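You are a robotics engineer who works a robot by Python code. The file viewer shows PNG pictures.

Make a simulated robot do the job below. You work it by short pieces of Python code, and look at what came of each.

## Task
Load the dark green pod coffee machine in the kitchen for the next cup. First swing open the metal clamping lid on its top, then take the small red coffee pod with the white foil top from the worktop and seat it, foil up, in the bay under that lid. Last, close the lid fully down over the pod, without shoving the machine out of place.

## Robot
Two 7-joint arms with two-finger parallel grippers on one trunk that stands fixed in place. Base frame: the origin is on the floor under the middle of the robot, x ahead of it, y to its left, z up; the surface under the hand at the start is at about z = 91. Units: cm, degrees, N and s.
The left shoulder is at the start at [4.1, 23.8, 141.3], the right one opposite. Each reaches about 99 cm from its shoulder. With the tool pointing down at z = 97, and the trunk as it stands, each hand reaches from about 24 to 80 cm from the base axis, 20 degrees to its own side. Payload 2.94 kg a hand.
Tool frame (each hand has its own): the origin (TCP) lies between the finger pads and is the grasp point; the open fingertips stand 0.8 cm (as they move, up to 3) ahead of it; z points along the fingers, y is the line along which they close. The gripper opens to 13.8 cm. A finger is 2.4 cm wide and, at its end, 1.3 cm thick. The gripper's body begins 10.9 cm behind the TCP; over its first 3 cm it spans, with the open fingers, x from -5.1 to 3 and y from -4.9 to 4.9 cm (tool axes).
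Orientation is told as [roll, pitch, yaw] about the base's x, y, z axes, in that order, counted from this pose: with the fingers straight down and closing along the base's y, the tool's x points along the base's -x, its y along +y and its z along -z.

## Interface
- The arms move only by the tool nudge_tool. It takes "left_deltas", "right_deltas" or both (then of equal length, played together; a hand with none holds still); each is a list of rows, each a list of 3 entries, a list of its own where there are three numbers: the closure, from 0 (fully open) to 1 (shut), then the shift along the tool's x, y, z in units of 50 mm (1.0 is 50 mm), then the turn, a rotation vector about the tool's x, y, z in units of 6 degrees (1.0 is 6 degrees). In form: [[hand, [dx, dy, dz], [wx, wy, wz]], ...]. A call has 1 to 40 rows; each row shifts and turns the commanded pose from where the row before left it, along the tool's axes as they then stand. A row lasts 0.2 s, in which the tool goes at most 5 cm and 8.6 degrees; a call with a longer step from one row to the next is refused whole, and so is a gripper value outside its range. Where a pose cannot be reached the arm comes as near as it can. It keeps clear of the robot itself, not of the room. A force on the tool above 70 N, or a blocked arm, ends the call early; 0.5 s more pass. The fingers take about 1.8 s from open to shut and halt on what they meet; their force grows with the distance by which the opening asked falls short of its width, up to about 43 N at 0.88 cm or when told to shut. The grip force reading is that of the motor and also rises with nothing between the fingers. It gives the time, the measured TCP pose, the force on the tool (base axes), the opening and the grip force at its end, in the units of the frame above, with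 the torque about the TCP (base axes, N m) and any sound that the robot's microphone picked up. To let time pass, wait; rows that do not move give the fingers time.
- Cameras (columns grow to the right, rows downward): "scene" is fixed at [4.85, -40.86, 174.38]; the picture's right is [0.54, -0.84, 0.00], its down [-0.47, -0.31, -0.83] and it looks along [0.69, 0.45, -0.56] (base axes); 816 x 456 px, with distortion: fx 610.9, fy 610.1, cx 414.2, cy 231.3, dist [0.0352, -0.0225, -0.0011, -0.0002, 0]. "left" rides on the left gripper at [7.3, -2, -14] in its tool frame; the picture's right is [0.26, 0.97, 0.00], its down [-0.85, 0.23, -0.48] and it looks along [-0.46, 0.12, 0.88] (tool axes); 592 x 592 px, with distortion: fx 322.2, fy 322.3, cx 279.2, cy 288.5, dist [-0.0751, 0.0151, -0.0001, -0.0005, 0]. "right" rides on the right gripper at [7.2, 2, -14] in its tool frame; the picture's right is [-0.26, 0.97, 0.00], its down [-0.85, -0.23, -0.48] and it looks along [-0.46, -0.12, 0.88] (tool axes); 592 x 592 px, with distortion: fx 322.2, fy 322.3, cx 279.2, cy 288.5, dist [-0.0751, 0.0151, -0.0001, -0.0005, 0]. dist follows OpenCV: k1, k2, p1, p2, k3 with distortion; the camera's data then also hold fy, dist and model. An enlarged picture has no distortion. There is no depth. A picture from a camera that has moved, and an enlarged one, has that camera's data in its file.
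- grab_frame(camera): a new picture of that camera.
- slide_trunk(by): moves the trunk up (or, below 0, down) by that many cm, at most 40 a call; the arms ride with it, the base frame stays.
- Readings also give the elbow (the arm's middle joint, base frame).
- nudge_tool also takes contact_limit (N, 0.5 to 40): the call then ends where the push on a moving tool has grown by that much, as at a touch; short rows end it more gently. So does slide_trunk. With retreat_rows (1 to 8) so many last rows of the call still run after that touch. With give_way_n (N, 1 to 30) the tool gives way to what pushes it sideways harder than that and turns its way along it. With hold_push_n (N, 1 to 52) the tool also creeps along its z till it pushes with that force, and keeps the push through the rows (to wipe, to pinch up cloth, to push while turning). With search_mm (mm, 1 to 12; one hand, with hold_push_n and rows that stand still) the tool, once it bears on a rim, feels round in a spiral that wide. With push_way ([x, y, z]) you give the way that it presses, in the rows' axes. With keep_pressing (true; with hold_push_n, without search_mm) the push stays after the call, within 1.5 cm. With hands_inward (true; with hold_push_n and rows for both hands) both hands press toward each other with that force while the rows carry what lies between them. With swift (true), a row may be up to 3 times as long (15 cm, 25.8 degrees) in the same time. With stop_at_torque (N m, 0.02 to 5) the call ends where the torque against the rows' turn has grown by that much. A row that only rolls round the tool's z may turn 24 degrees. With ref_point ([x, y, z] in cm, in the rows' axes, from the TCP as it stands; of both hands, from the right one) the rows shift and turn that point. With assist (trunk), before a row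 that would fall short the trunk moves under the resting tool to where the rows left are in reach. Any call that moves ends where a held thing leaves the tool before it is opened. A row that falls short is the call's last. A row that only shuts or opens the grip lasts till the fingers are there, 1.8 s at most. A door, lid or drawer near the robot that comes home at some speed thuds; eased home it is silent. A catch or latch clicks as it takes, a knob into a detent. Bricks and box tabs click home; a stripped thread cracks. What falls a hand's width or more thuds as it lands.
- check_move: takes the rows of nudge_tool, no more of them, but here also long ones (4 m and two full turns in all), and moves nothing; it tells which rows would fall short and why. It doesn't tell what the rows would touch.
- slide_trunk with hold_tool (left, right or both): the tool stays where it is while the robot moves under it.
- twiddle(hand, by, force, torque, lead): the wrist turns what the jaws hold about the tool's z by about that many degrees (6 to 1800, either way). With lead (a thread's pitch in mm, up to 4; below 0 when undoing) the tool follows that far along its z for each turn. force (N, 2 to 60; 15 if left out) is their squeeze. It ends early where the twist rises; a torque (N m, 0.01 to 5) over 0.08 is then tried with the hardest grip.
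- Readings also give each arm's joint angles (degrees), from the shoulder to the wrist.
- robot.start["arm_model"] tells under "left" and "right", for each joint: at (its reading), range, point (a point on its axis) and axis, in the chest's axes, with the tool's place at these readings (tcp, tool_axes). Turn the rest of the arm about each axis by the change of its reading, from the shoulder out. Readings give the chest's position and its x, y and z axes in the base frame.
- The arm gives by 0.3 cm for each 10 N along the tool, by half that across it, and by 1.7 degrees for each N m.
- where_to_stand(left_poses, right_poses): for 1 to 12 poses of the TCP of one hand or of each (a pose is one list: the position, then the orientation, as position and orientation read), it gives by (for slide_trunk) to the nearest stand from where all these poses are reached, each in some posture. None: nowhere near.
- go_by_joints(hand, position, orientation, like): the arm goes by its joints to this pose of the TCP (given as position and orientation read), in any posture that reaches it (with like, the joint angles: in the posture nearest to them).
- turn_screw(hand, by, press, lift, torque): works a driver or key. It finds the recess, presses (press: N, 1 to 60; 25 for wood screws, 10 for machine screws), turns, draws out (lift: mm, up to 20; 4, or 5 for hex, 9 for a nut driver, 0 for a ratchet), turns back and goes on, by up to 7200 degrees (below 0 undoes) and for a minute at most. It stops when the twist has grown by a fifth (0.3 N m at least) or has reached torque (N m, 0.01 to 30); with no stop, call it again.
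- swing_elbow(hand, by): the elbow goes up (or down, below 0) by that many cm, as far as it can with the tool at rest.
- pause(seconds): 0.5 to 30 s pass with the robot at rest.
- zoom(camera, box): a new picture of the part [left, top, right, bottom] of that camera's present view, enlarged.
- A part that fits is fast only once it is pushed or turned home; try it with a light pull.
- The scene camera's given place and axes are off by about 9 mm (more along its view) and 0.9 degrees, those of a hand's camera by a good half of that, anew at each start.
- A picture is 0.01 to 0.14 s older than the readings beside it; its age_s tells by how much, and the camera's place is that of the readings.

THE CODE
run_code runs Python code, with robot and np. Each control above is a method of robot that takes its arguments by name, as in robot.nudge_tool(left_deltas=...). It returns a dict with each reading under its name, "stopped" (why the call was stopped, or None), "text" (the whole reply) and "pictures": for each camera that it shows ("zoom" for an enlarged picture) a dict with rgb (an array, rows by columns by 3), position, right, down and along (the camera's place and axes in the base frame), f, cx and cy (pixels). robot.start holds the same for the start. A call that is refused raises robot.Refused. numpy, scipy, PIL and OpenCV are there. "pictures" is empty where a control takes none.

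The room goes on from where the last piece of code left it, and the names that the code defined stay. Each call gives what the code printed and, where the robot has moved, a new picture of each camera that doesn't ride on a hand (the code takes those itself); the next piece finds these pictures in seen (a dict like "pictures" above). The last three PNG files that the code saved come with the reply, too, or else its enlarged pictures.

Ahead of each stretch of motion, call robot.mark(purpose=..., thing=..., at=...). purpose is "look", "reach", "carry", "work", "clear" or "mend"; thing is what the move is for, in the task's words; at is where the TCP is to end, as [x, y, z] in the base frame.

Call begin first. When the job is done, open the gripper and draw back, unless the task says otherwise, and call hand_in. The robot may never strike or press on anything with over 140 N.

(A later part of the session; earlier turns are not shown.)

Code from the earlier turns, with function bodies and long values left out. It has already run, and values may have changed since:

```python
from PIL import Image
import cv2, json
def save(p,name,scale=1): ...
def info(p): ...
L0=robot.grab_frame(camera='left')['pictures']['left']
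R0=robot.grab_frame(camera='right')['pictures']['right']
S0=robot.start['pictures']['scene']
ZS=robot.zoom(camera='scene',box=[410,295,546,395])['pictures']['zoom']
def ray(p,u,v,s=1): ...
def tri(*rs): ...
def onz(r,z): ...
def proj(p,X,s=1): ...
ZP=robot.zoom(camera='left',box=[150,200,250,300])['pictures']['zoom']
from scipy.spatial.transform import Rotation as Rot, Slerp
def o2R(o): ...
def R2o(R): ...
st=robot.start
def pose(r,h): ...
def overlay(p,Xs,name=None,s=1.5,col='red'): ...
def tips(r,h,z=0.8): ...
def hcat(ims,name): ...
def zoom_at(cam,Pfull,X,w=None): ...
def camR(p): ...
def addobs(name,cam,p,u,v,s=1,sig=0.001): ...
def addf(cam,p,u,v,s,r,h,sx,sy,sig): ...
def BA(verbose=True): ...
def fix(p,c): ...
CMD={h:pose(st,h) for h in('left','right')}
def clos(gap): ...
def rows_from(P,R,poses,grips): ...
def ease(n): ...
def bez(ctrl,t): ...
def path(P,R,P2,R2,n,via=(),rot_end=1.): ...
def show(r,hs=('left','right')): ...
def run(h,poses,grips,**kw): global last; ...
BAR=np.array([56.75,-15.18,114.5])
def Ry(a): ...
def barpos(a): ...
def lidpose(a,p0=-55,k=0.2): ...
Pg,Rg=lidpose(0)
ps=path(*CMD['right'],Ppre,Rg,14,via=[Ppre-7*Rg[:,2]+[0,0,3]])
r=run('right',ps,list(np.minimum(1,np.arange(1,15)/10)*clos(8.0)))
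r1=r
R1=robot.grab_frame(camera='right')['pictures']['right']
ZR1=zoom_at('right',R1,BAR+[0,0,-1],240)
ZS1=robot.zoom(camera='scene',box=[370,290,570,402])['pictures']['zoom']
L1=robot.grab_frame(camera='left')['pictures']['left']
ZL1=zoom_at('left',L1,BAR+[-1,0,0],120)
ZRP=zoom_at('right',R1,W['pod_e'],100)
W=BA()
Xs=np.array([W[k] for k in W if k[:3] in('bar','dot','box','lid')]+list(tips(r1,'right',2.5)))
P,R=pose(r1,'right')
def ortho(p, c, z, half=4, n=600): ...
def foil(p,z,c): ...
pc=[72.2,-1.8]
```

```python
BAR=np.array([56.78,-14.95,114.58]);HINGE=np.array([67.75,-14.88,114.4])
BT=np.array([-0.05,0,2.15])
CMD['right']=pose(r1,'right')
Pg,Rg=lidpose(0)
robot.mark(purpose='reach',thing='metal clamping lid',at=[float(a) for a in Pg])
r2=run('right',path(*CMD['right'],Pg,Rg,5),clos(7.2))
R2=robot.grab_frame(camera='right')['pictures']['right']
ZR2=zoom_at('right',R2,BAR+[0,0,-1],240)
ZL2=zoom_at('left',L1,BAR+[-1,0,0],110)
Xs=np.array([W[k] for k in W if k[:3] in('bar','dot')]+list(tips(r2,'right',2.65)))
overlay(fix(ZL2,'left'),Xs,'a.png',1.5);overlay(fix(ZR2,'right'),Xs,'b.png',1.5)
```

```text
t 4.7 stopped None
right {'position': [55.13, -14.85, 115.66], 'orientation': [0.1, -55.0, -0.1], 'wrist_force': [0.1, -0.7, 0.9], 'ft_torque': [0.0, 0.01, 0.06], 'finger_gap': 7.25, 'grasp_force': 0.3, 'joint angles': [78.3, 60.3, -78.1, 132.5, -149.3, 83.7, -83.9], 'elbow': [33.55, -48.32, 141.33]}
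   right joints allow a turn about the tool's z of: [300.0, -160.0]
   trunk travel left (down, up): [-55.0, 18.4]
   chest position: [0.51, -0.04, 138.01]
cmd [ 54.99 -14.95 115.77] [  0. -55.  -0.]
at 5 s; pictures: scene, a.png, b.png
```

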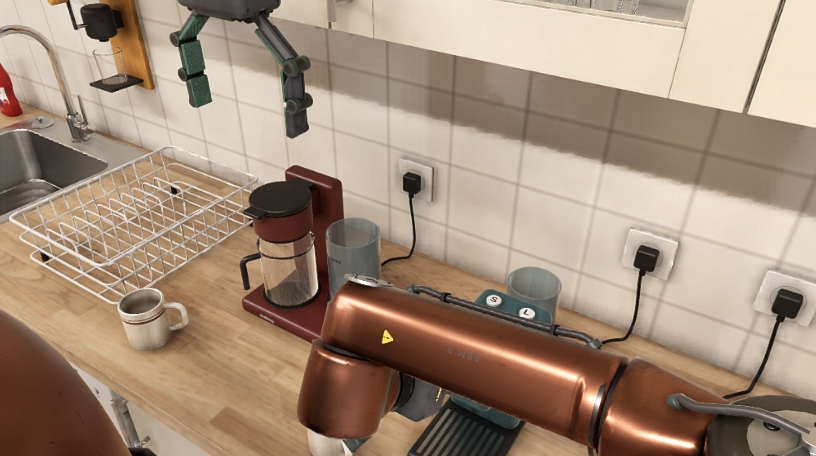

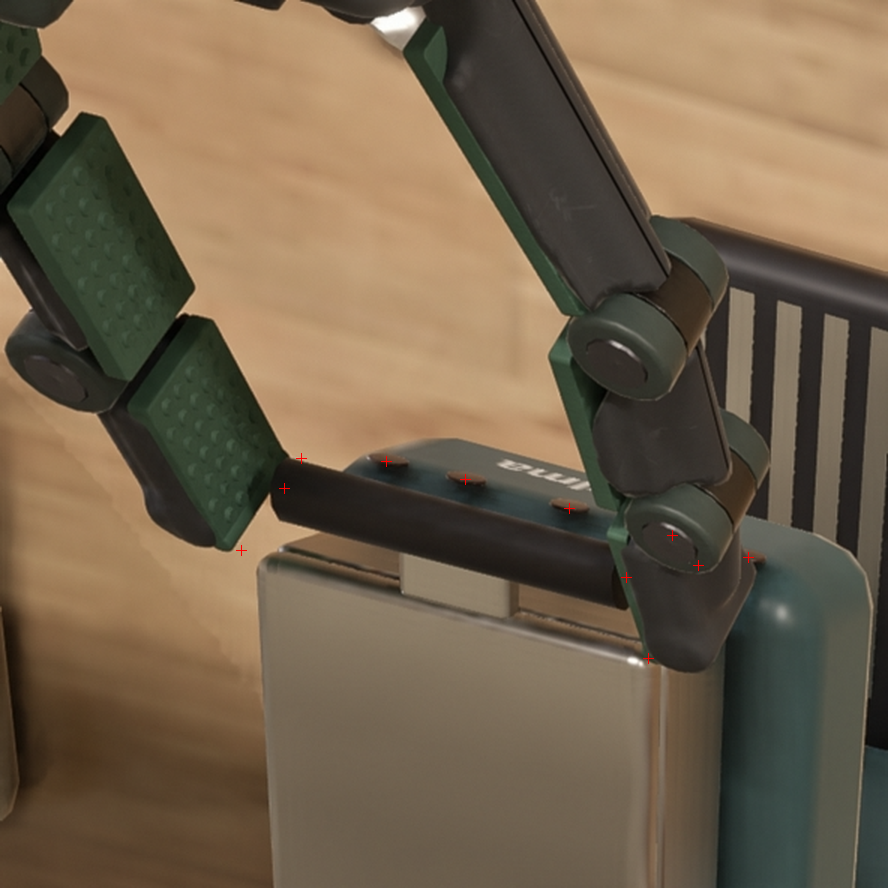

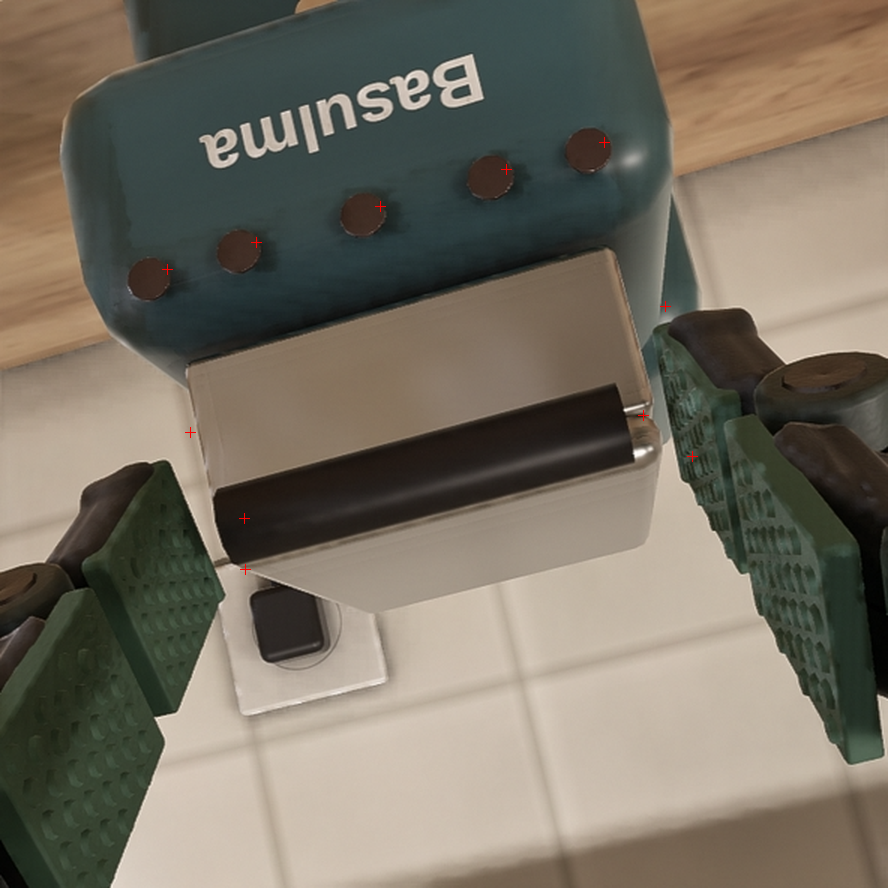

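```python
for rr,p in((st,R0),(r1,R1),(r1,ZR1),(r2,R2),(r2,ZR2)):
    P,R=pose(rr,'right');print(R.T@(p['position']-P),np.degrees(Rot.from_matrix(R.T@camR(p)).as_rotvec()))
P,R=pose(r2,'right')
for n,a,b in(('tipR-',(231,550),(224,598)),('tipR+',(293,463),(168,461)),('tipL-',(646,657),(682,478)),('barR',(283,488),(223,526)),('barL',(626,577),(627,422)),('dotR',(388,461),(149,279)),('boxR',(279,550),(211,513))):
    X,e=tri(ray(fix(ZL2,'left'),*a,1.5),ray(fix(ZR2,'right'),*b,1.5));print(n,X,np.array(e),R.T@(X-P))
```

```text
[  7.33   1.98 -13.86] [-19.83 -26.01 102.71]
[  7.14   2.05 -13.8 ] [-19.91 -26.13 102.83]
[  7.14   2.05 -13.8 ] [-19.91 -26.13 102.83]
[  7.15   1.69 -14.06] [-19.94 -26.13 102.68]
[  7.15   1.69 -14.06] [-19.94 -26.13 102.68]
tipR- [ 57.92 -18.71 115.42] [0.2 0.2] [-1.4  -3.86  2.42]
tipR+ [ 56.67 -18.74 113.38] [0.2 0.2] [ 0.98 -3.89  2.57]
tipL- [ 57.94 -11.34 115.35] [0.14 0.14] [-1.35  3.51  2.48]
barR [ 56.82 -18.2  114.55] [0.15 0.15] [-0.06 -3.35  2.02]
barL [ 56.79 -12.04 114.57] [0.11 0.11] [-0.05  2.81  1.98]
dotR [ 57.09 -18.63 110.32] [0.17 0.17] [ 3.25 -3.79  4.67]
boxR [ 58.2  -18.72 113.95] [0.2 0.2] [-0.36 -3.87  3.5 ]
at 5 s; pictures: none, as the robot has not moved
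```

```python
Pe,_=lidpose(95)
robot.mark(purpose='work',thing='metal clamping lid',at=[float(a) for a in Pe])
gb=clos(5.5)
r3=run('right',[CMD['right']]*2,gb)
if 5.6<r3['right_finger_gap']<6.4:
    r4=run('right',[lidpose(a) for a in (1.5,4,8,12,16,20,24,28,31)],gb,contact_limit=13)
R2=robot.grab_frame(camera='right')['pictures']['right']
ZR3=zoom_at('right',R2,barpos(30)+[0,0,-2],280)
ZL3=zoom_at('left',L1,BAR+[4,0,2],130)
Xs=np.array([W[k] for k in W if k[:3] in('dot','box')])
overlay(fix(ZL3,'left'),Xs,'a.png',1.5);overlay(fix(ZR3,'right'),Xs,'b.png',1.5)
```

```text
t 5.9 stopped None
right {'position': [55.09, -15.09, 115.77], 'orientation': [-0.1, -55.0, -0.1], 'wrist_force': [-1.2, -2.0, -0.6], 'mean force': [-1.0, -0.86, -0.02], 'ft_torque': [0.46, 0.03, 0.73], 'finger_gap': 7.17, 'grasp_force': 43.1, 'joint angles': [78.4, 60.4, -78.0, 132.4, -149.1, 83.7, -83.9], 'elbow': [33.41, -48.33, 140.86]}
   right joints allow a turn about the tool's z of: [300.0, -160.0]
   trunk travel left (down, up): [-55.0, 18.4]
   chest position: [0.47, -0.06, 138.01]
cmd [ 54.99 -14.95 115.77] [  0. -55.  -0.]
at 6 s; pictures: scene, a.png, b.png
```

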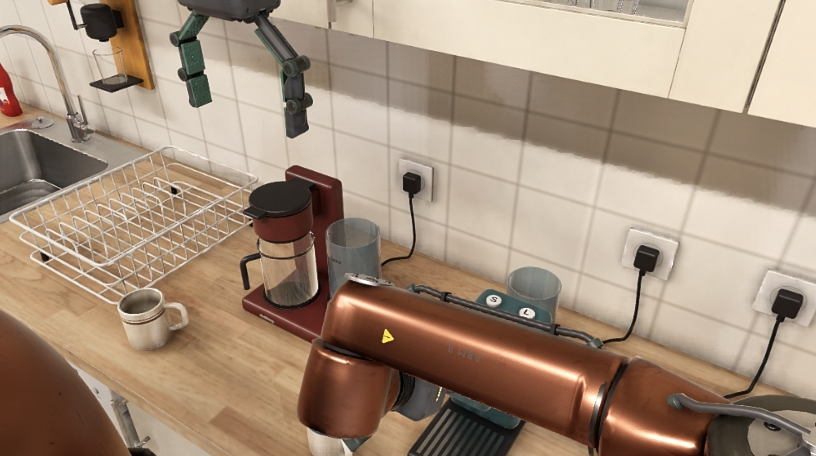

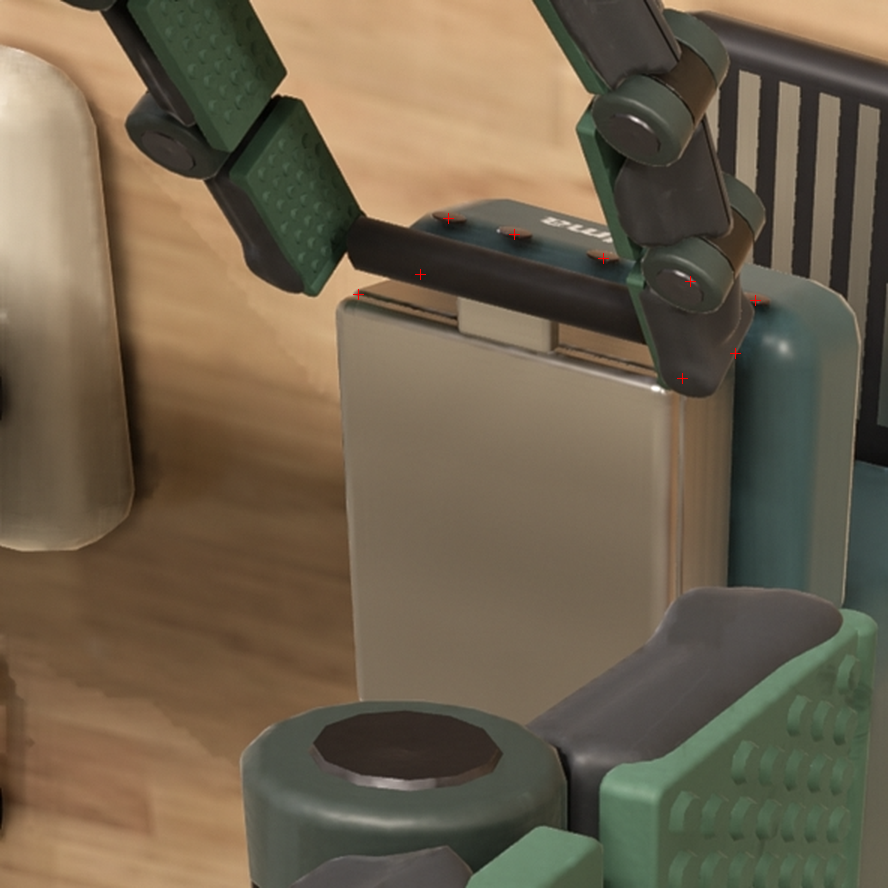

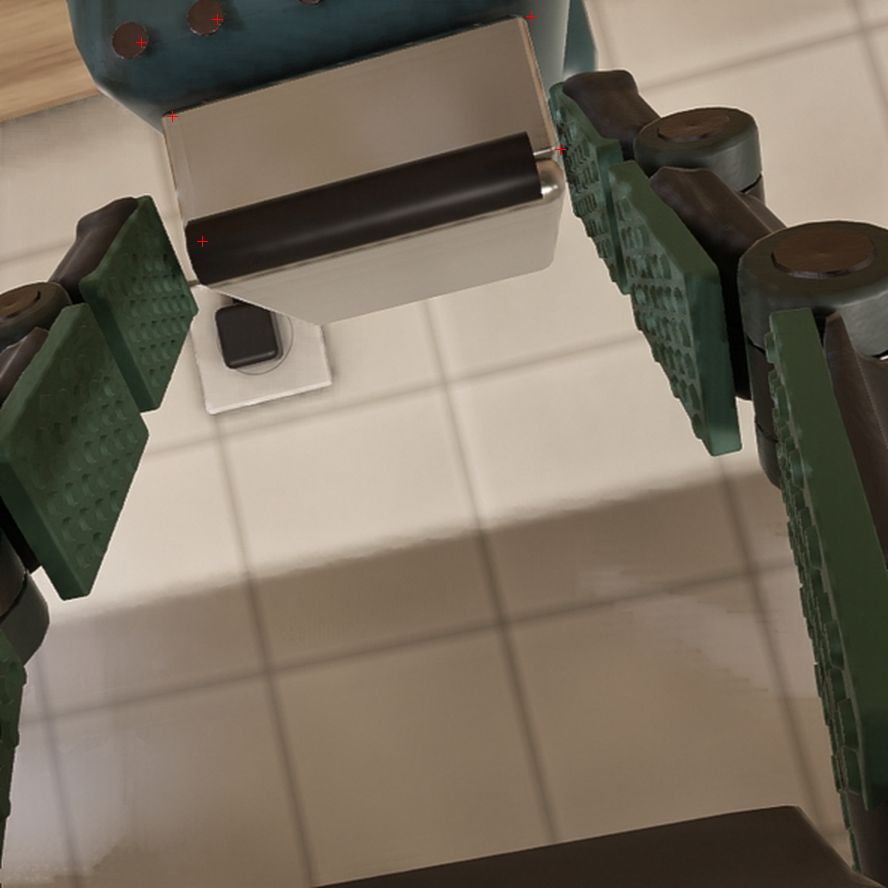

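```python
for p,q in((ZR2,(385,682)),(ZR3,(330,386)),(ZR2,(243,714)),(ZR3,(208,413)),(ZR2,(149,279)),(ZR3,(130,41))):
    o,d=ray(p,*q,1.5);print(np.degrees(camR(p).T@d))
a=zoom_at('right',R2,W['barR'],100);b=zoom_at('right',R2,W['barL'],100)
hcat([Image.fromarray(x['rgb']).resize((888,888),Image.LANCZOS) for x in(a,b)],'a.png')
ZL3b=zoom_at('left',L1,BAR,80);save(ZL3b,'b.png',2)
```

```text
[-3.11  4.61 57.03]
[-3.04  4.62 57.03]
[-9.94  6.08 56.1 ]
[-9.95  6.09 56.1 ]
[-13.87 -14.34  53.71]
[-13.78 -14.48  53.69]
at 6 s; pictures: a.png, b.png
```

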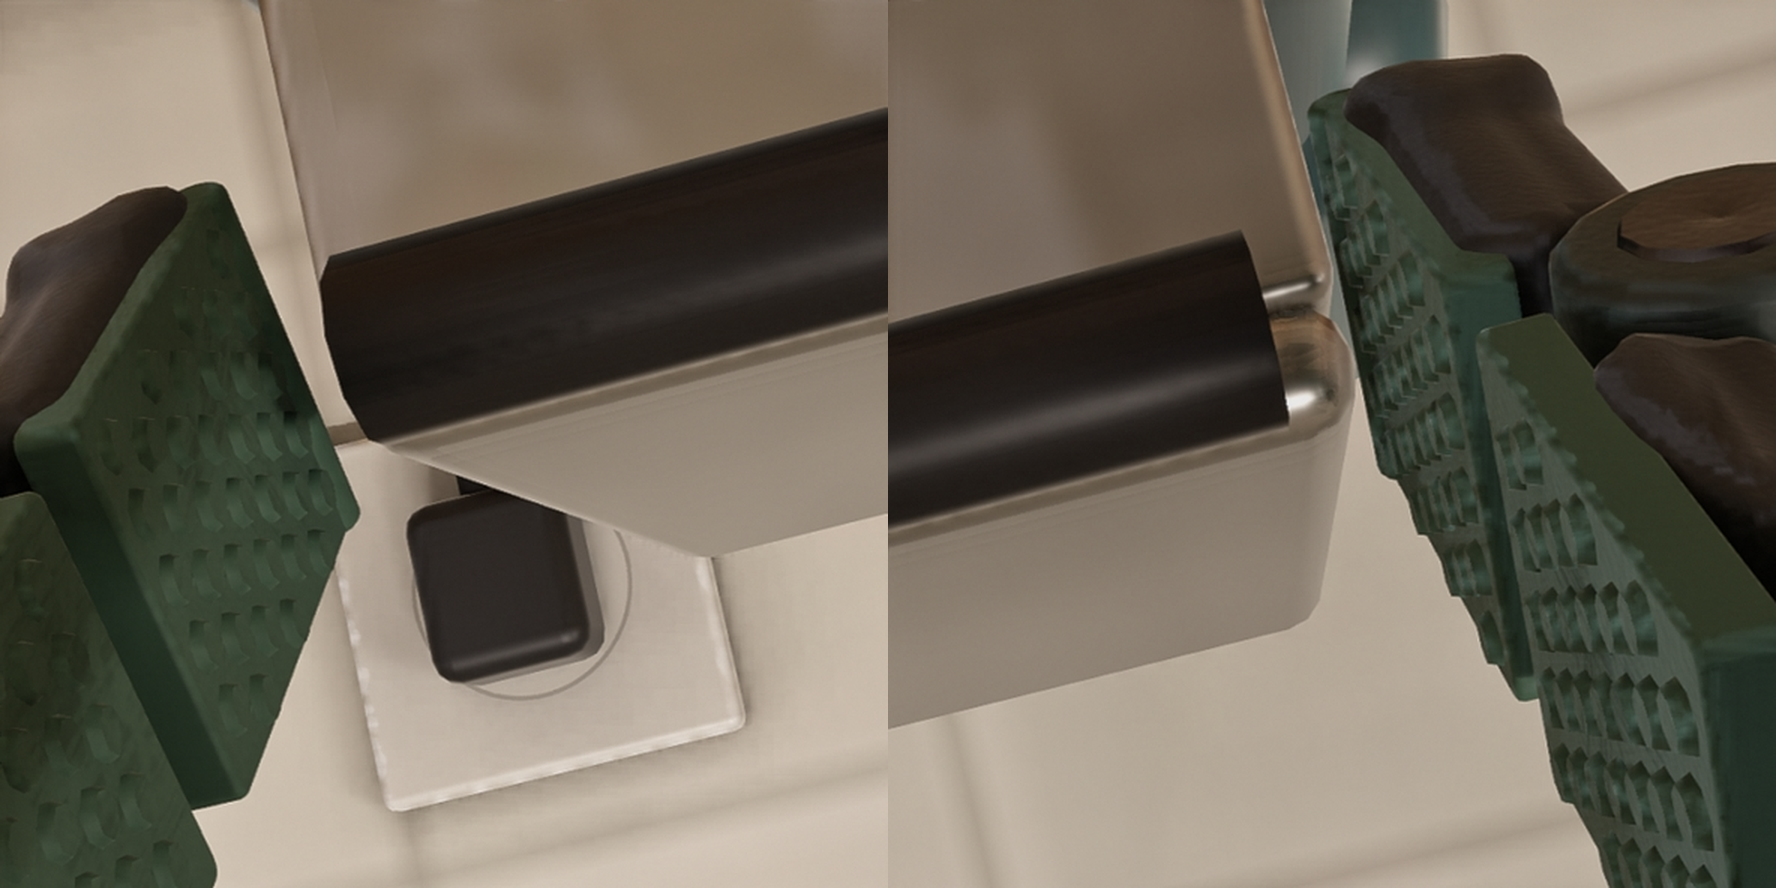

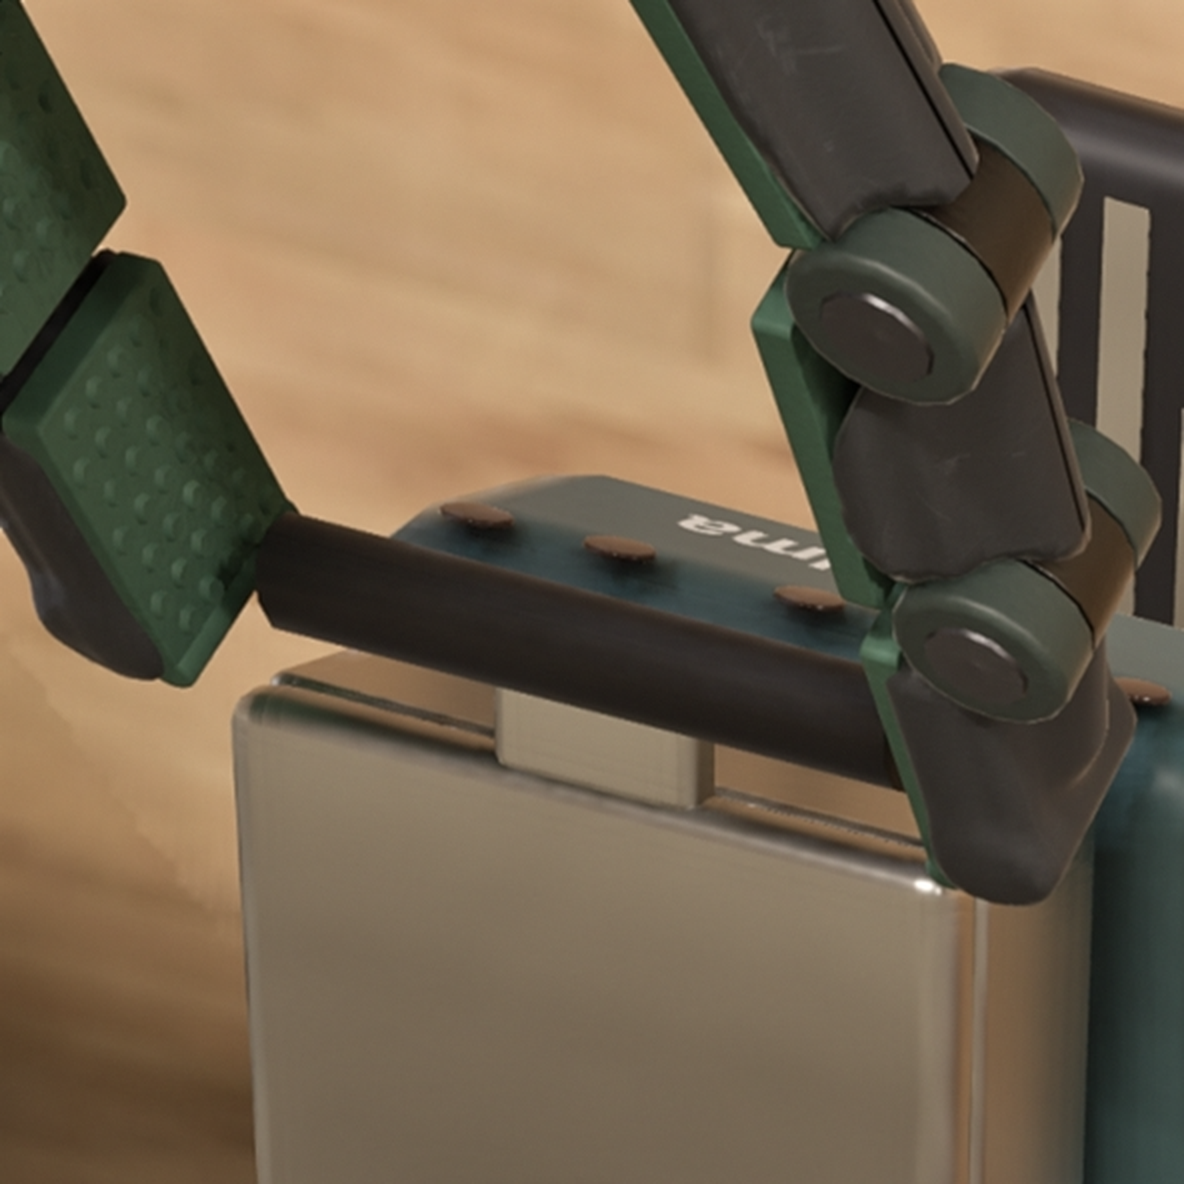

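```python
robot.mark(purpose='work',thing='metal clamping lid',at=[float(a) for a in Pe])
r4=run('right',[lidpose(a) for a in (1.5,4,8,12,16,20,24,28,32,35)],gb,contact_limit=13)
R2=robot.grab_frame(camera='right')['pictures']['right']
ZR3=zoom_at('right',R2,barpos(35)+[0,0,-2],300)
ZL3=zoom_at('left',L1,BAR+[4,0,2],130)
Xs=np.array([W[k] for k in W if k[:3] in('dot','box')])
overlay(fix(ZL3,'left'),Xs,'a.png',1.5);overlay(fix(ZR3,'right'),Xs,'b.png',1.5)
```

```text
t 9.5 stopped None
right {'position': [57.26, -15.0, 122.14], 'orientation': [-0.1, -47.9, 0.0], 'wrist_force': [0.2, -1.8, -1.6], 'ft_torque': [0.49, 0.05, 0.8], 'finger_gap': 7.17, 'grasp_force': 42.7, 'joint angles': [85.8, 63.9, -72.7, 124.4, -129.1, 79.1, -95.2], 'elbow': [32.38, -48.68, 146.12]}
   right joints allow a turn about the tool's z of: [320.0, -130.0]
   trunk travel left (down, up): [-55.0, 18.4]
   chest position: [0.5, -0.05, 138.01]
cmd [ 57.24 -14.95 122.24] [  0. -48.   0.]
at 9 s; pictures: scene, a.png, b.png
```

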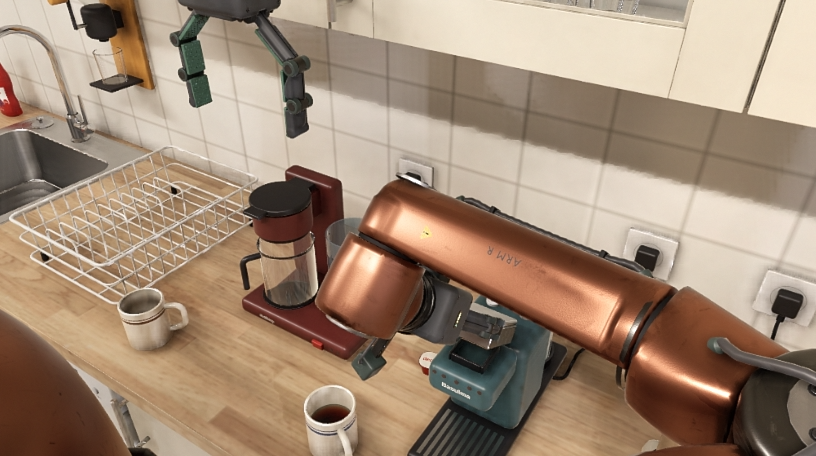

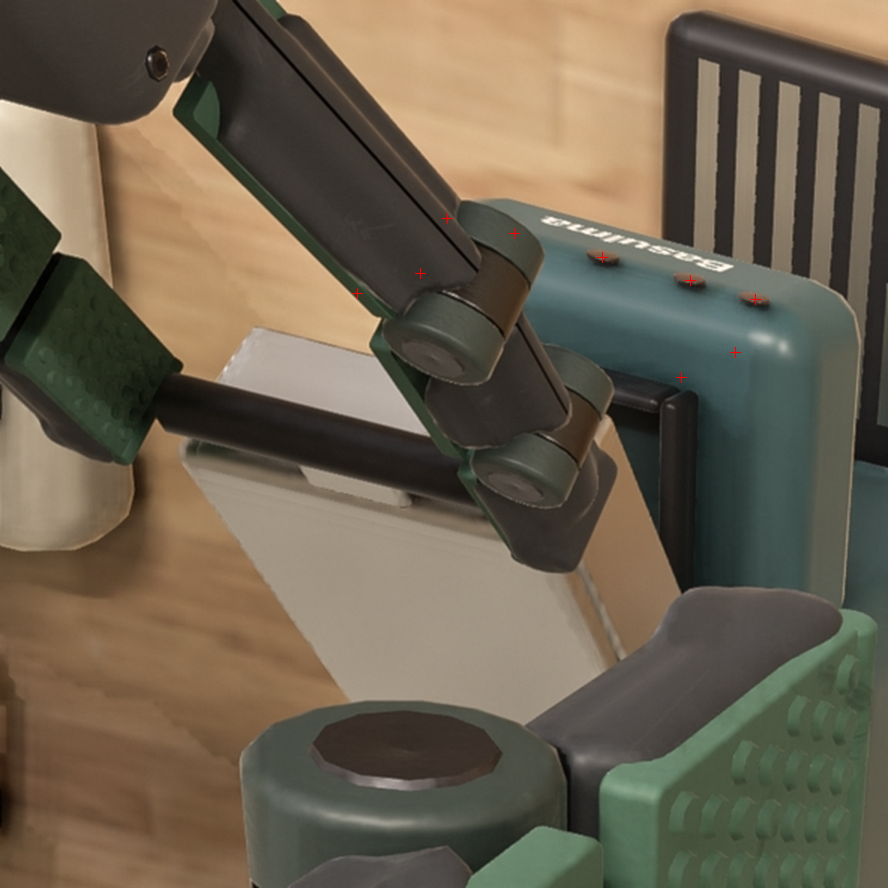

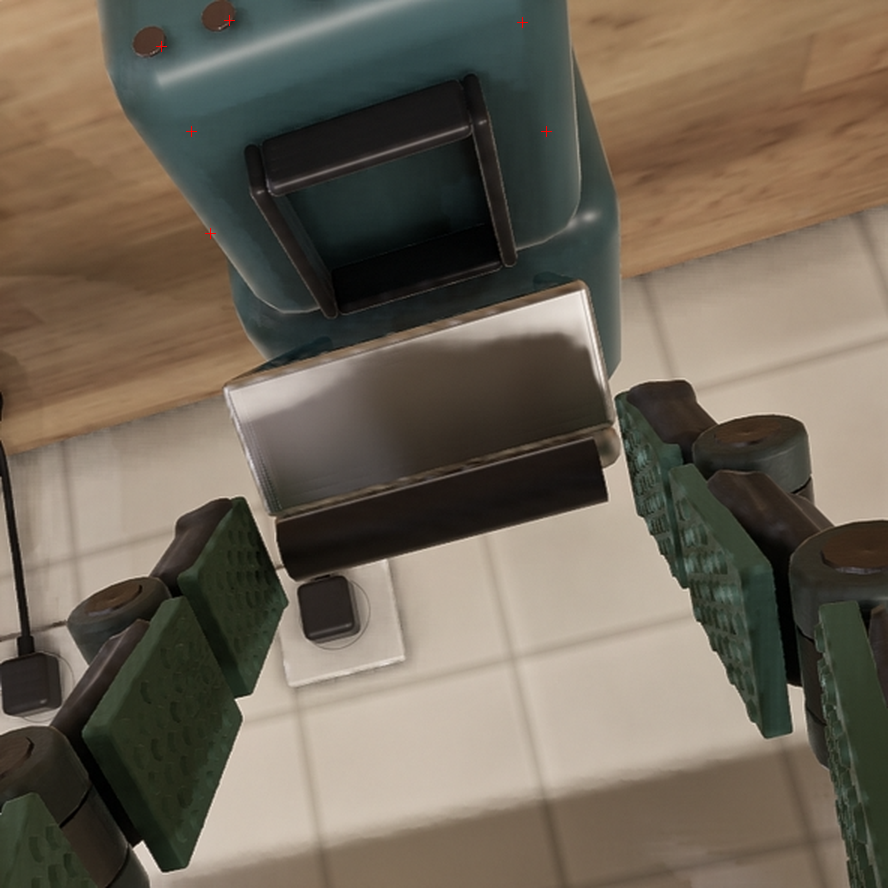

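```python
robot.mark(purpose='work',thing='metal clamping lid',at=[float(a) for a in Pe])
angs=list(np.arange(37.5,63,2.5))+list(np.arange(64.5,86,1.5))
r5=run('right',[lidpose(a) for a in angs],gb,contact_limit=5)
def lidang(r):
    P,R=pose(r,'right');d=P+R@BT-HINGE;return np.degrees(np.arctan2(d[2],-d[0]))-np.degrees(np.arctan2((BAR-HINGE)[2],-(BAR-HINGE)[0])),np.hypot(d[0],d[2])
print(lidang(r5))
R2=robot.grab_frame(camera='right')['pictures']['right']
ZL3=zoom_at('left',L1,BAR+[4,0,2],130)
overlay(fix(ZL3,'left'),Xs,'a.png',1.5);overlay(fix(R2,'right'),Xs,'b.png',1.5)
```

```text
t 15.1 stopped None
right {'position': [65.61, -15.01, 127.14], 'orientation': [-0.2, -37.7, 0.1], 'wrist_force': [-1.7, -1.3, 3.3], 'ft_torque': [-0.09, 0.05, -0.05], 'finger_gap': 7.17, 'grasp_force': 44.0, 'joint angles': [91.0, 59.8, -71.5, 99.1, -110.4, 75.1, -117.5], 'elbow': [34.17, -45.85, 147.94]}
   right joints allow a turn about the tool's z of: [320.0, -60.0]
   trunk travel left (down, up): [-55.0, 18.4]
   chest position: [0.41, -0.0, 137.86]
cmd [ 65.71 -14.95 127.02] [  0.  -37.9   0. ]
(np.float64(85.00020315800111), np.float64(11.097301874636715))
at 15 s; pictures: scene, a.png, b.png
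```

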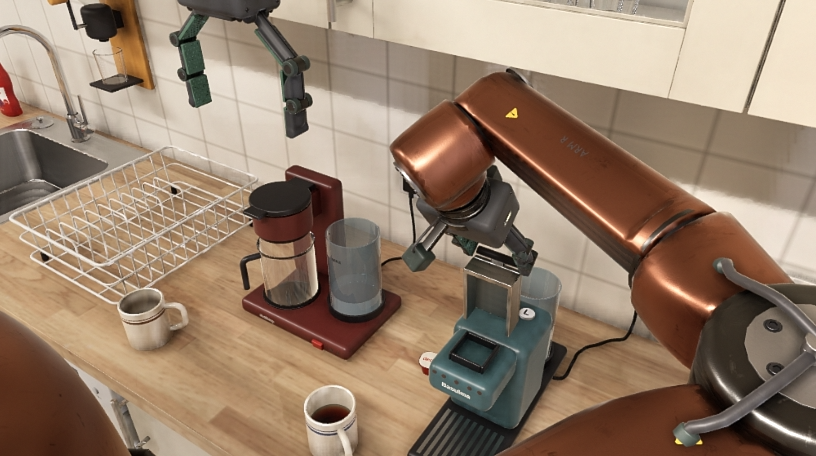

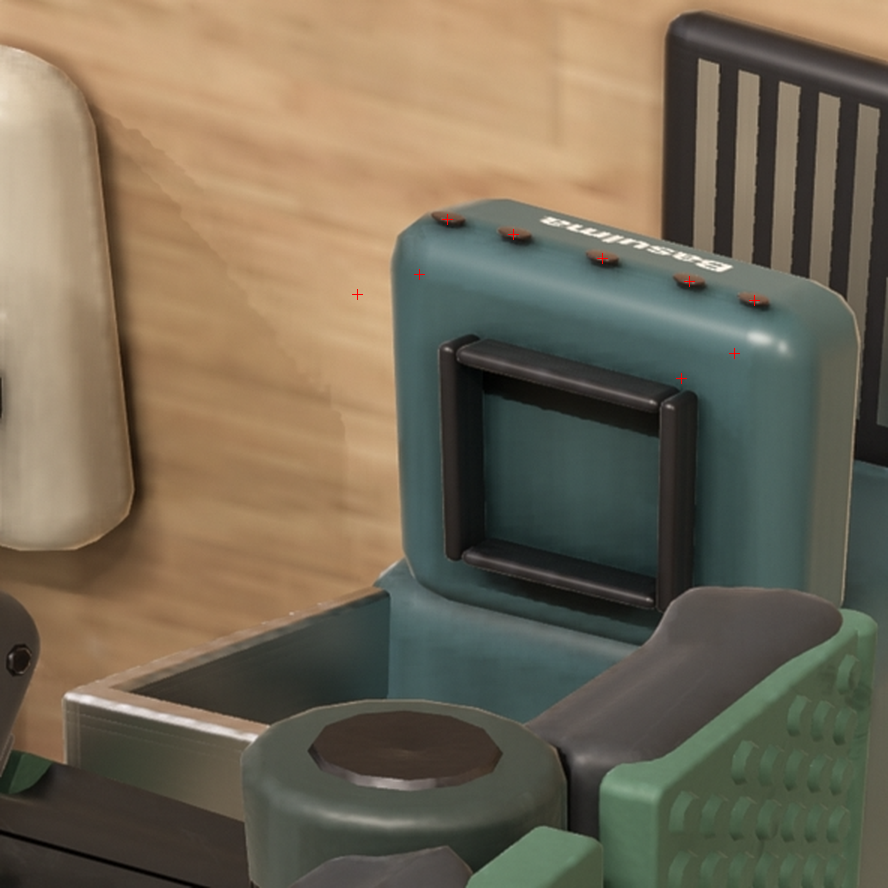

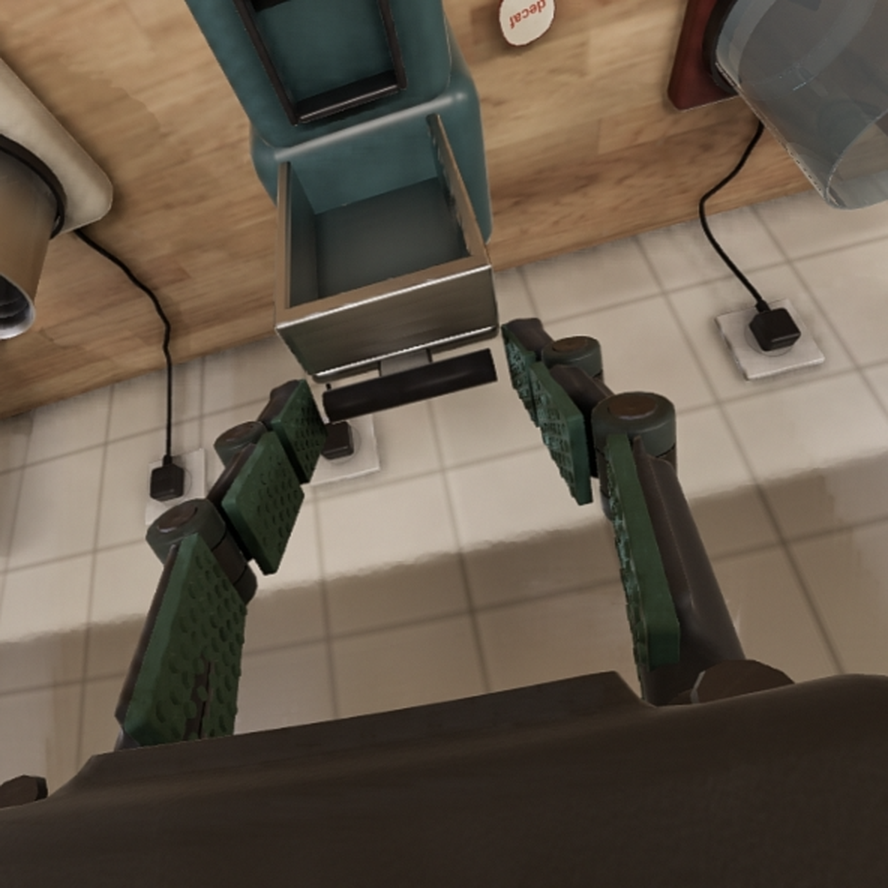

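```python
def lidpose2(a):
    R=o2R([0,min(-55+0.2*a,-37.9),0]);b=barpos(a);u=(b-HINGE);u[1]=0;u/=np.linalg.norm(u)
    return b+u*0.13*np.clip((a-85.5)/6,0,1)-R@BT,R
robot.mark(purpose='work',thing='metal clamping lid',at=[float(a) for a in lidpose2(105)[0]])
r6=run('right',[lidpose2(a) for a in np.arange(86.5,108.1,1.0)],gb,contact_limit=3.5)
print(lidang(r6))
R2=robot.grab_frame(camera='right')['pictures']['right']
ZL3=zoom_at('left',L1,BAR+[4,0,-2],100)
ZS3=zoom_at('scene',S0,[62,-15,113],136)
overlay(fix(ZL3,'left'),Xs,'a.png',2);overlay(fix(R2,'right'),Xs,'b.png',1.5);overlay(fix(ZS3,'scene'),Xs,'c.png',2)
```

```text
t 19.3 stopped stopped in row 18 (right hand): the force on the tool changed by as much as was asked; the commanded pose now lies on the row's line, as far along as the tool got
right {'position': [68.87, -14.88, 127.03], 'orientation': [-0.1, -37.7, 0.0], 'wrist_force': [0.0, -2.3, -0.1], 'ft_torque': [0.11, 0.06, 0.37], 'finger_gap': 7.17, 'grasp_force': 42.6, 'joint angles': [90.7, 57.2, -71.7, 92.5, -110.3, 73.3, -121.6], 'elbow': [35.17, -44.8, 147.43]}
   right joints allow a turn about the tool's z of: [330.0, -50.0]
   trunk travel left (down, up): [-54.9, 18.5]
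   chest position: [0.43, -0.04, 137.86]
   stopped in row 18 (right hand): the force on the tool changed by as much as was asked; the commanded pose now lies on the row's line, as far along as the tool got
cmd [ 69.9  -14.95 126.6 ] [  0.  -37.9   0. ]
(np.float64(101.78245911215635), np.float64(11.235296077200074))
at 19 s; pictures: scene, a.png, b.png, c.png
```

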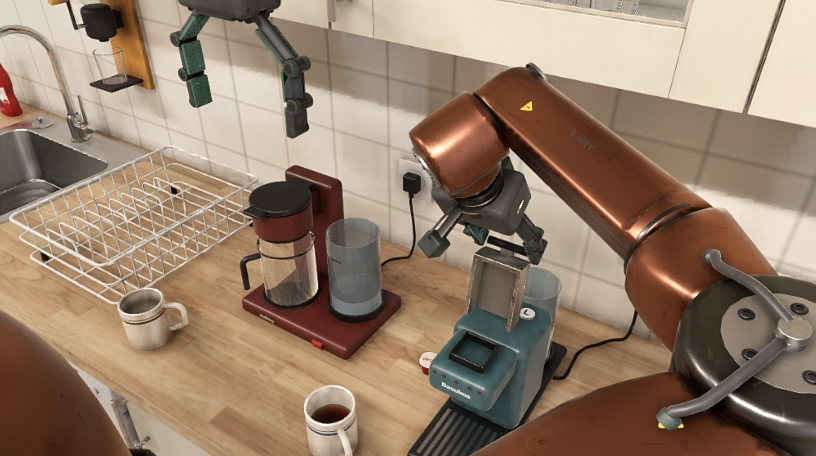

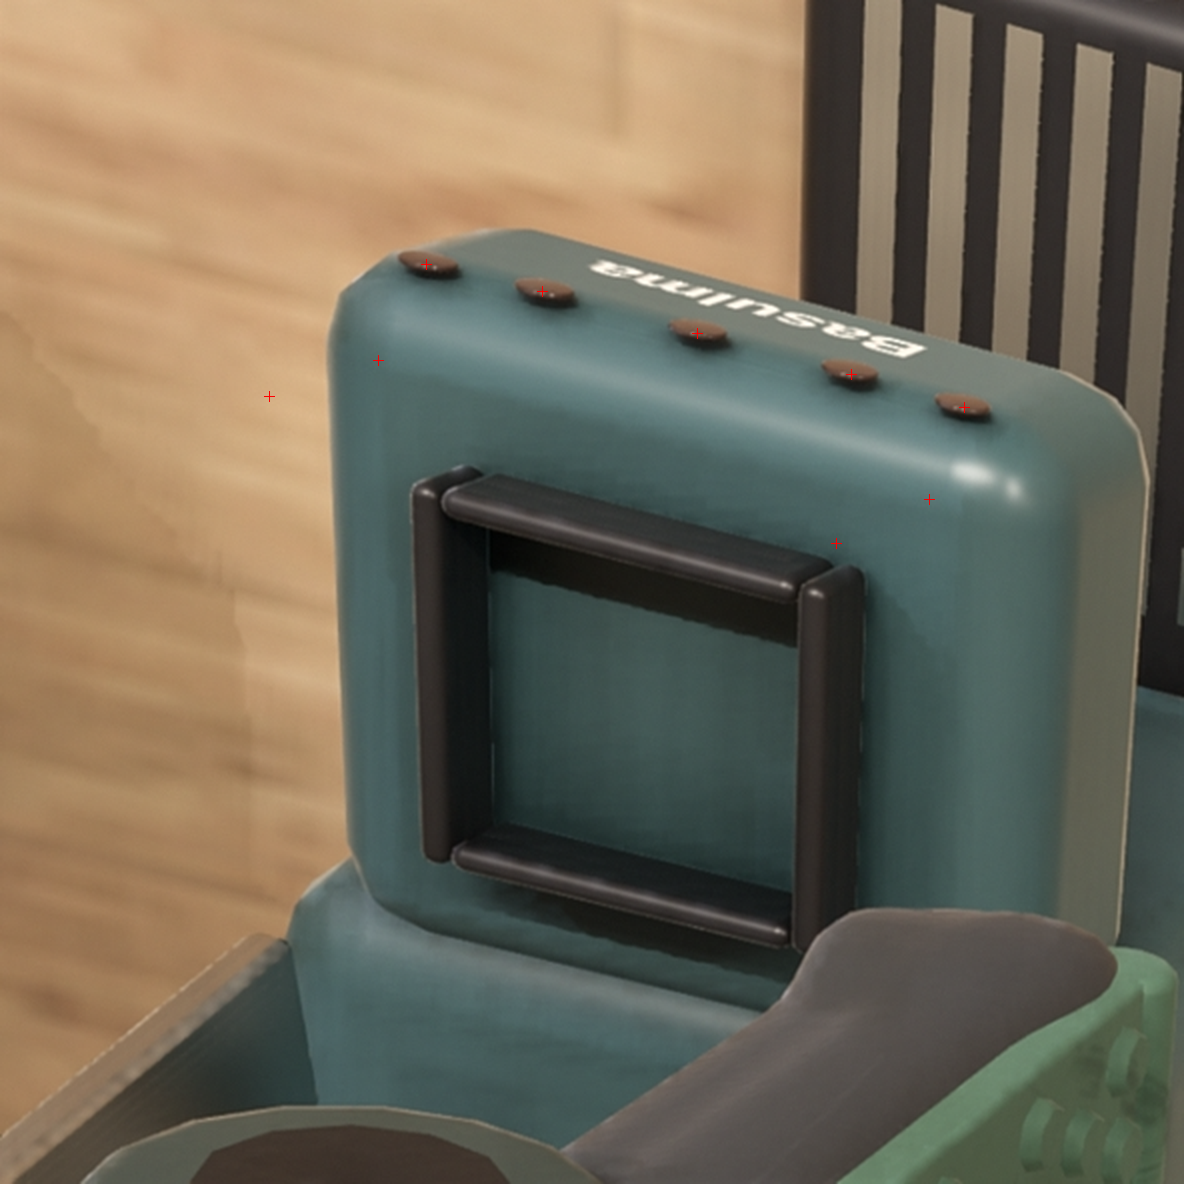

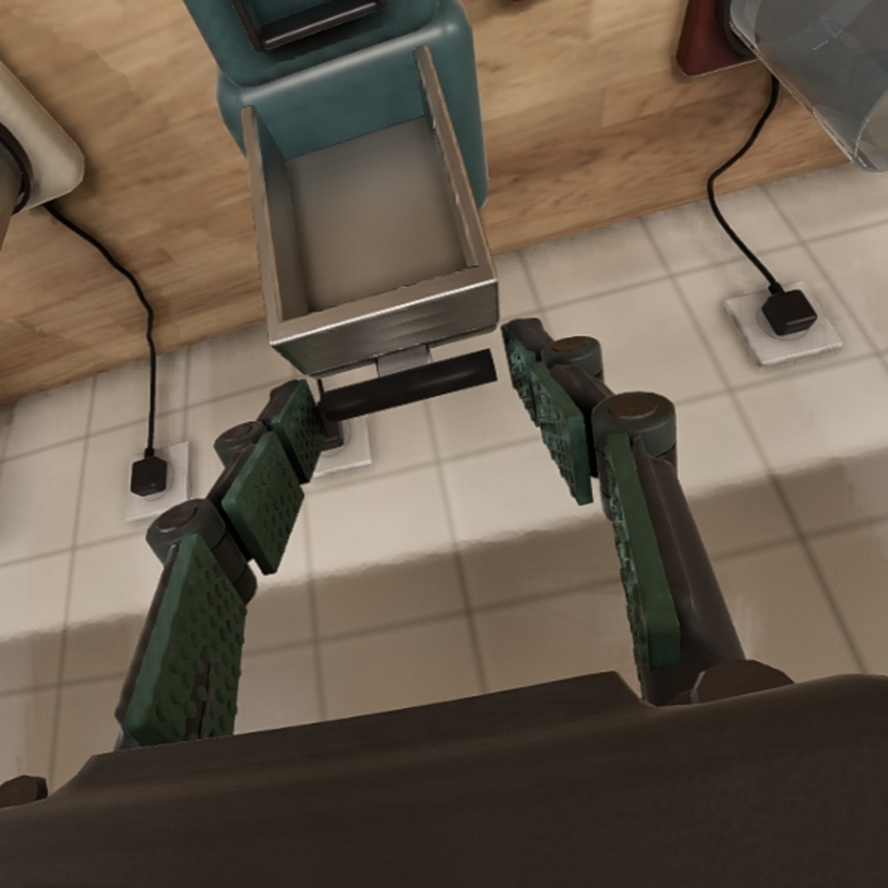

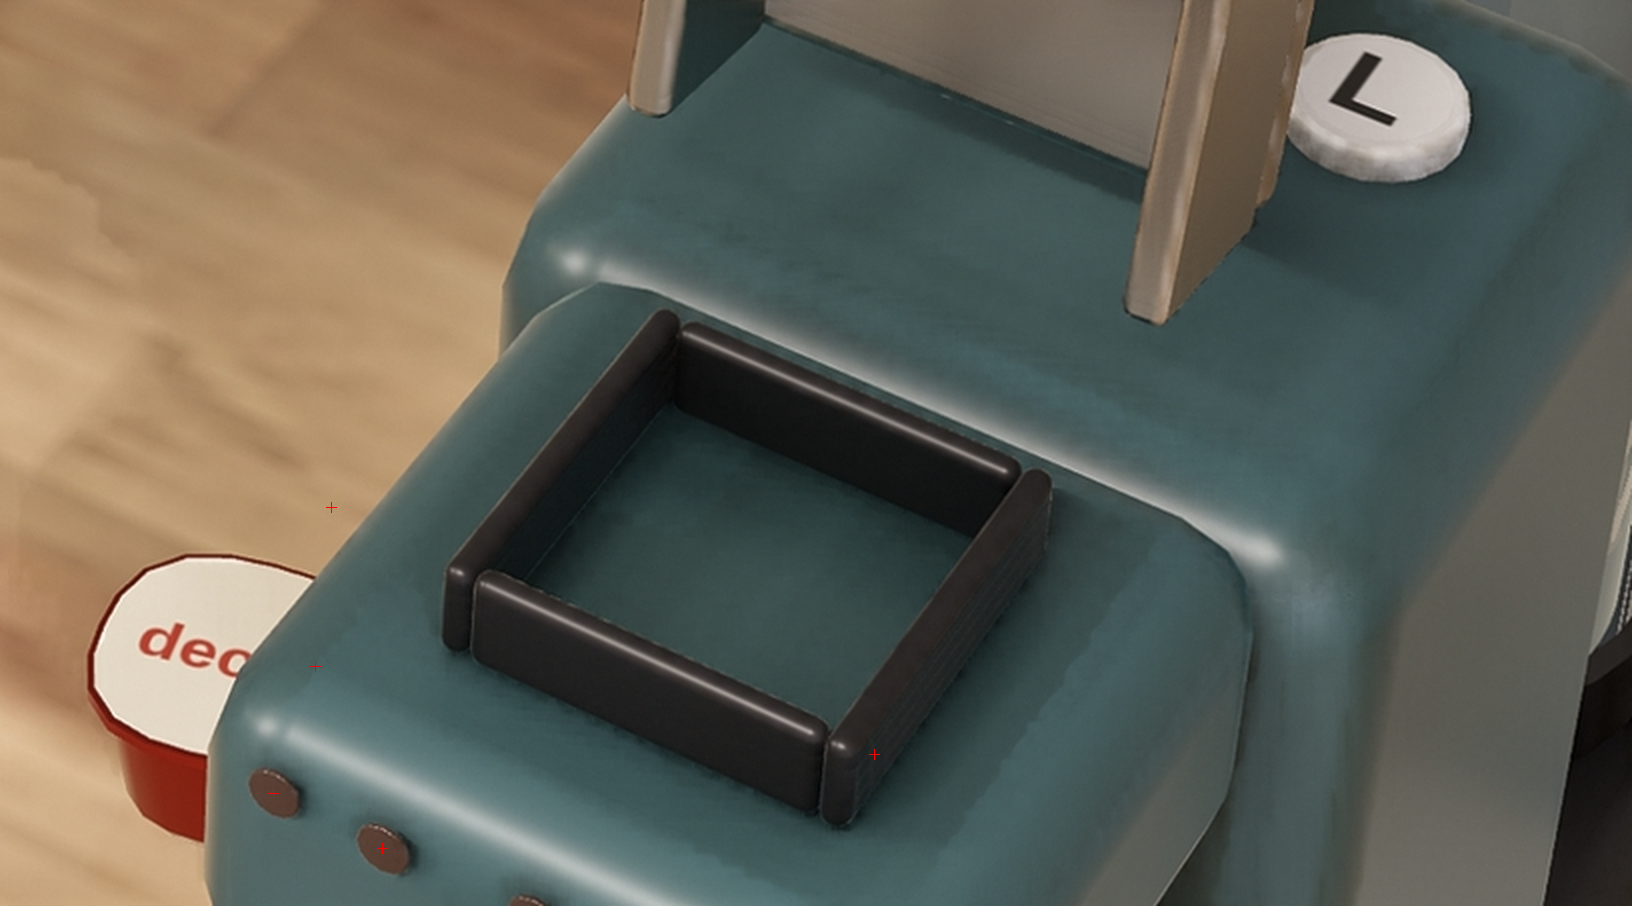

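```python
fl,fs=fix(ZL3,'left'),fix(ZS3,'scene')
bay={}
for n,a,b in(('FR',(428,490),(842,748)),('FL',(815,592),(459,571)),('BR',(438,850),(1037,481)),('BL',(808,938),(665,320))):
    X,e=tri(ray(fl,*a,2),ray(fs,*b,2));bay[n]=X;print(n,X,np.array(e))
BAYC=np.mean(list(bay.values()),0);print(BAYC)
o,d=ray(fs,650,736,2);print('floor',o+d*(bay['FR'][0]-0.2-o[0])/d[0])
o,d=ray(fl,491,700,2);print('floor',o+d*((bay['FR'][1]+bay['BR'][1])/2+0.2-o[1])/d[1])
print('column',onz(ray(fix(ZP,'left'),161,210,1.5),93.5),onz(ray(fix(ZP,'left'),127,535,1.5),93.5),'plate',onz(ray(fix(ZP,'left'),180,440,1.5),92.3))
for q in((800,650),(880,632)):
    o,d=ray(fix(R1,'right'),*q,1.5);print('cab at wall',o+d*(102.3-o[0])/d[0])
o,d=ray(fix(S0,'scene'),450,55);print([o+d*(x-o[0])/d[0] for x in(64,68,72)])
print('tank',tri(ray(fix(L0,'left'),420,497,1.5),ray(fix(S0,'scene'),707,463,2)),'mug',tri(ray(fix(L0,'left'),356,239,1.5),ray(fix(R0,'right'),706,176,1.5)))
AM=st['arm_model']
def FK(h,q,ch):
    m=AM[h];pts_=np.array(m['point'],float);ax=np.array(m['axis'],float);tcp=np.array(m['tcp'],float);T=np.array(m['tool_axes'],float).T
    for i in range(7):
        Q=Rot.from_rotvec(ax[i]/np.linalg.norm(ax[i])*np.radians(q[i]-m['at'][i])).as_matrix();p=pts_[i].copy()
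        pts_[i+1:]=(pts_[i+1:]-p)@Q.T+p;ax[i+1:]=ax[i+1:]@Q.T;tcp=Q@(tcp-p)+p;T=Q@T
    c=np.array(ch['chest position']);Cx=np.array(ch['chest axes']).T
    return pts_@Cx.T+c,ax@Cx.T,Cx@tcp+c,Cx@T
pp,ax,tcp,T=FK('right',r6['right_joint angles'],r6);print(pp,ax,tcp,R2o(T))
Xs2=np.array(list(pp[3:])+[pp[5]+k*ax[5] for k in(-10,-5,5,10)]+[pp[5]+[0,0,5]]+[tcp-k*T[:,2] for k in (0,5,10,15)])
overlay(fix(seen['scene'],'scene'),Xs2,'a.png',2,'cyan');print(proj(fix(seen['scene'],'scene'),Xs2,2))
save(robot.grab_frame(camera='left')['pictures']['left'],'b.png',1.5)
```

```text
FR [ 59.47 -17.43 112.37] [0.04 0.04]
FL [ 59.43 -12.42 112.44] [0.03 0.03]
BR [ 64.53 -17.39 112.39] [0.03 0.03]
BL [ 64.45 -12.39 112.44] [0.05 0.05]
[ 61.97 -14.91 112.41]
floor [ 59.27 -15.14 111.45]
floor [ 62.58 -17.21 111.27]
column [68.03 -9.08 93.5 ] [76.85 -8.99 93.5 ] plate [74.45 -8.27 92.3 ]
cab at wall [102.3   20.21 150.91]
cab at wall [102.3   30.36 150.96]
[array([ 64.  ,  -7.92, 152.2 ]), array([ 68.  ,  -5.67, 150.73]), array([ 72.  ,  -3.42, 149.26])]
tank (array([ 75.91,  17.54, 112.24]), [0.3808005829133304, 0.3808005829133342]) mug (array([ 50.71,   3.03, 100.03]), [0.007245050924752739, 0.007245050924764712])
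[[  2.39 -17.51 137.85]
 [  4.6  -24.26 139.94]
 [ 13.22 -31.12 142.09]
 [ 35.26 -44.65 147.38]
 [ 44.11 -37.46 148.87]
 [ 53.18 -14.87 147.29]
 [ 56.55 -14.87 142.94]] [[ 0.   -0.96  0.3 ]
 [ 0.   -0.3  -0.96]
 [ 0.77 -0.61  0.19]
 [-0.2   0.05  0.98]
 [ 0.57  0.82  0.08]
 [-0.67  0.52 -0.52]
 [ 0.61 -0.   -0.79]] [ 68.9  -14.91 126.96] [ -0.14 -37.73   0.05]
[[1521.14  790.37]
 [1344.72  506.91]
 [ 908.14  293.55]
 [ 936.09  344.67]
 [1075.78  171.18]
 [ 991.44  232.78]
 [ 825.74  353.59]
 [ 744.13  412.98]
 [ 912.97  196.44]
 [1011.33  481.63]
 [ 995.84  453.48]
 [ 978.53  422.02]
 [ 959.06  386.61]]
at 19 s; pictures: a.png, b.png
```

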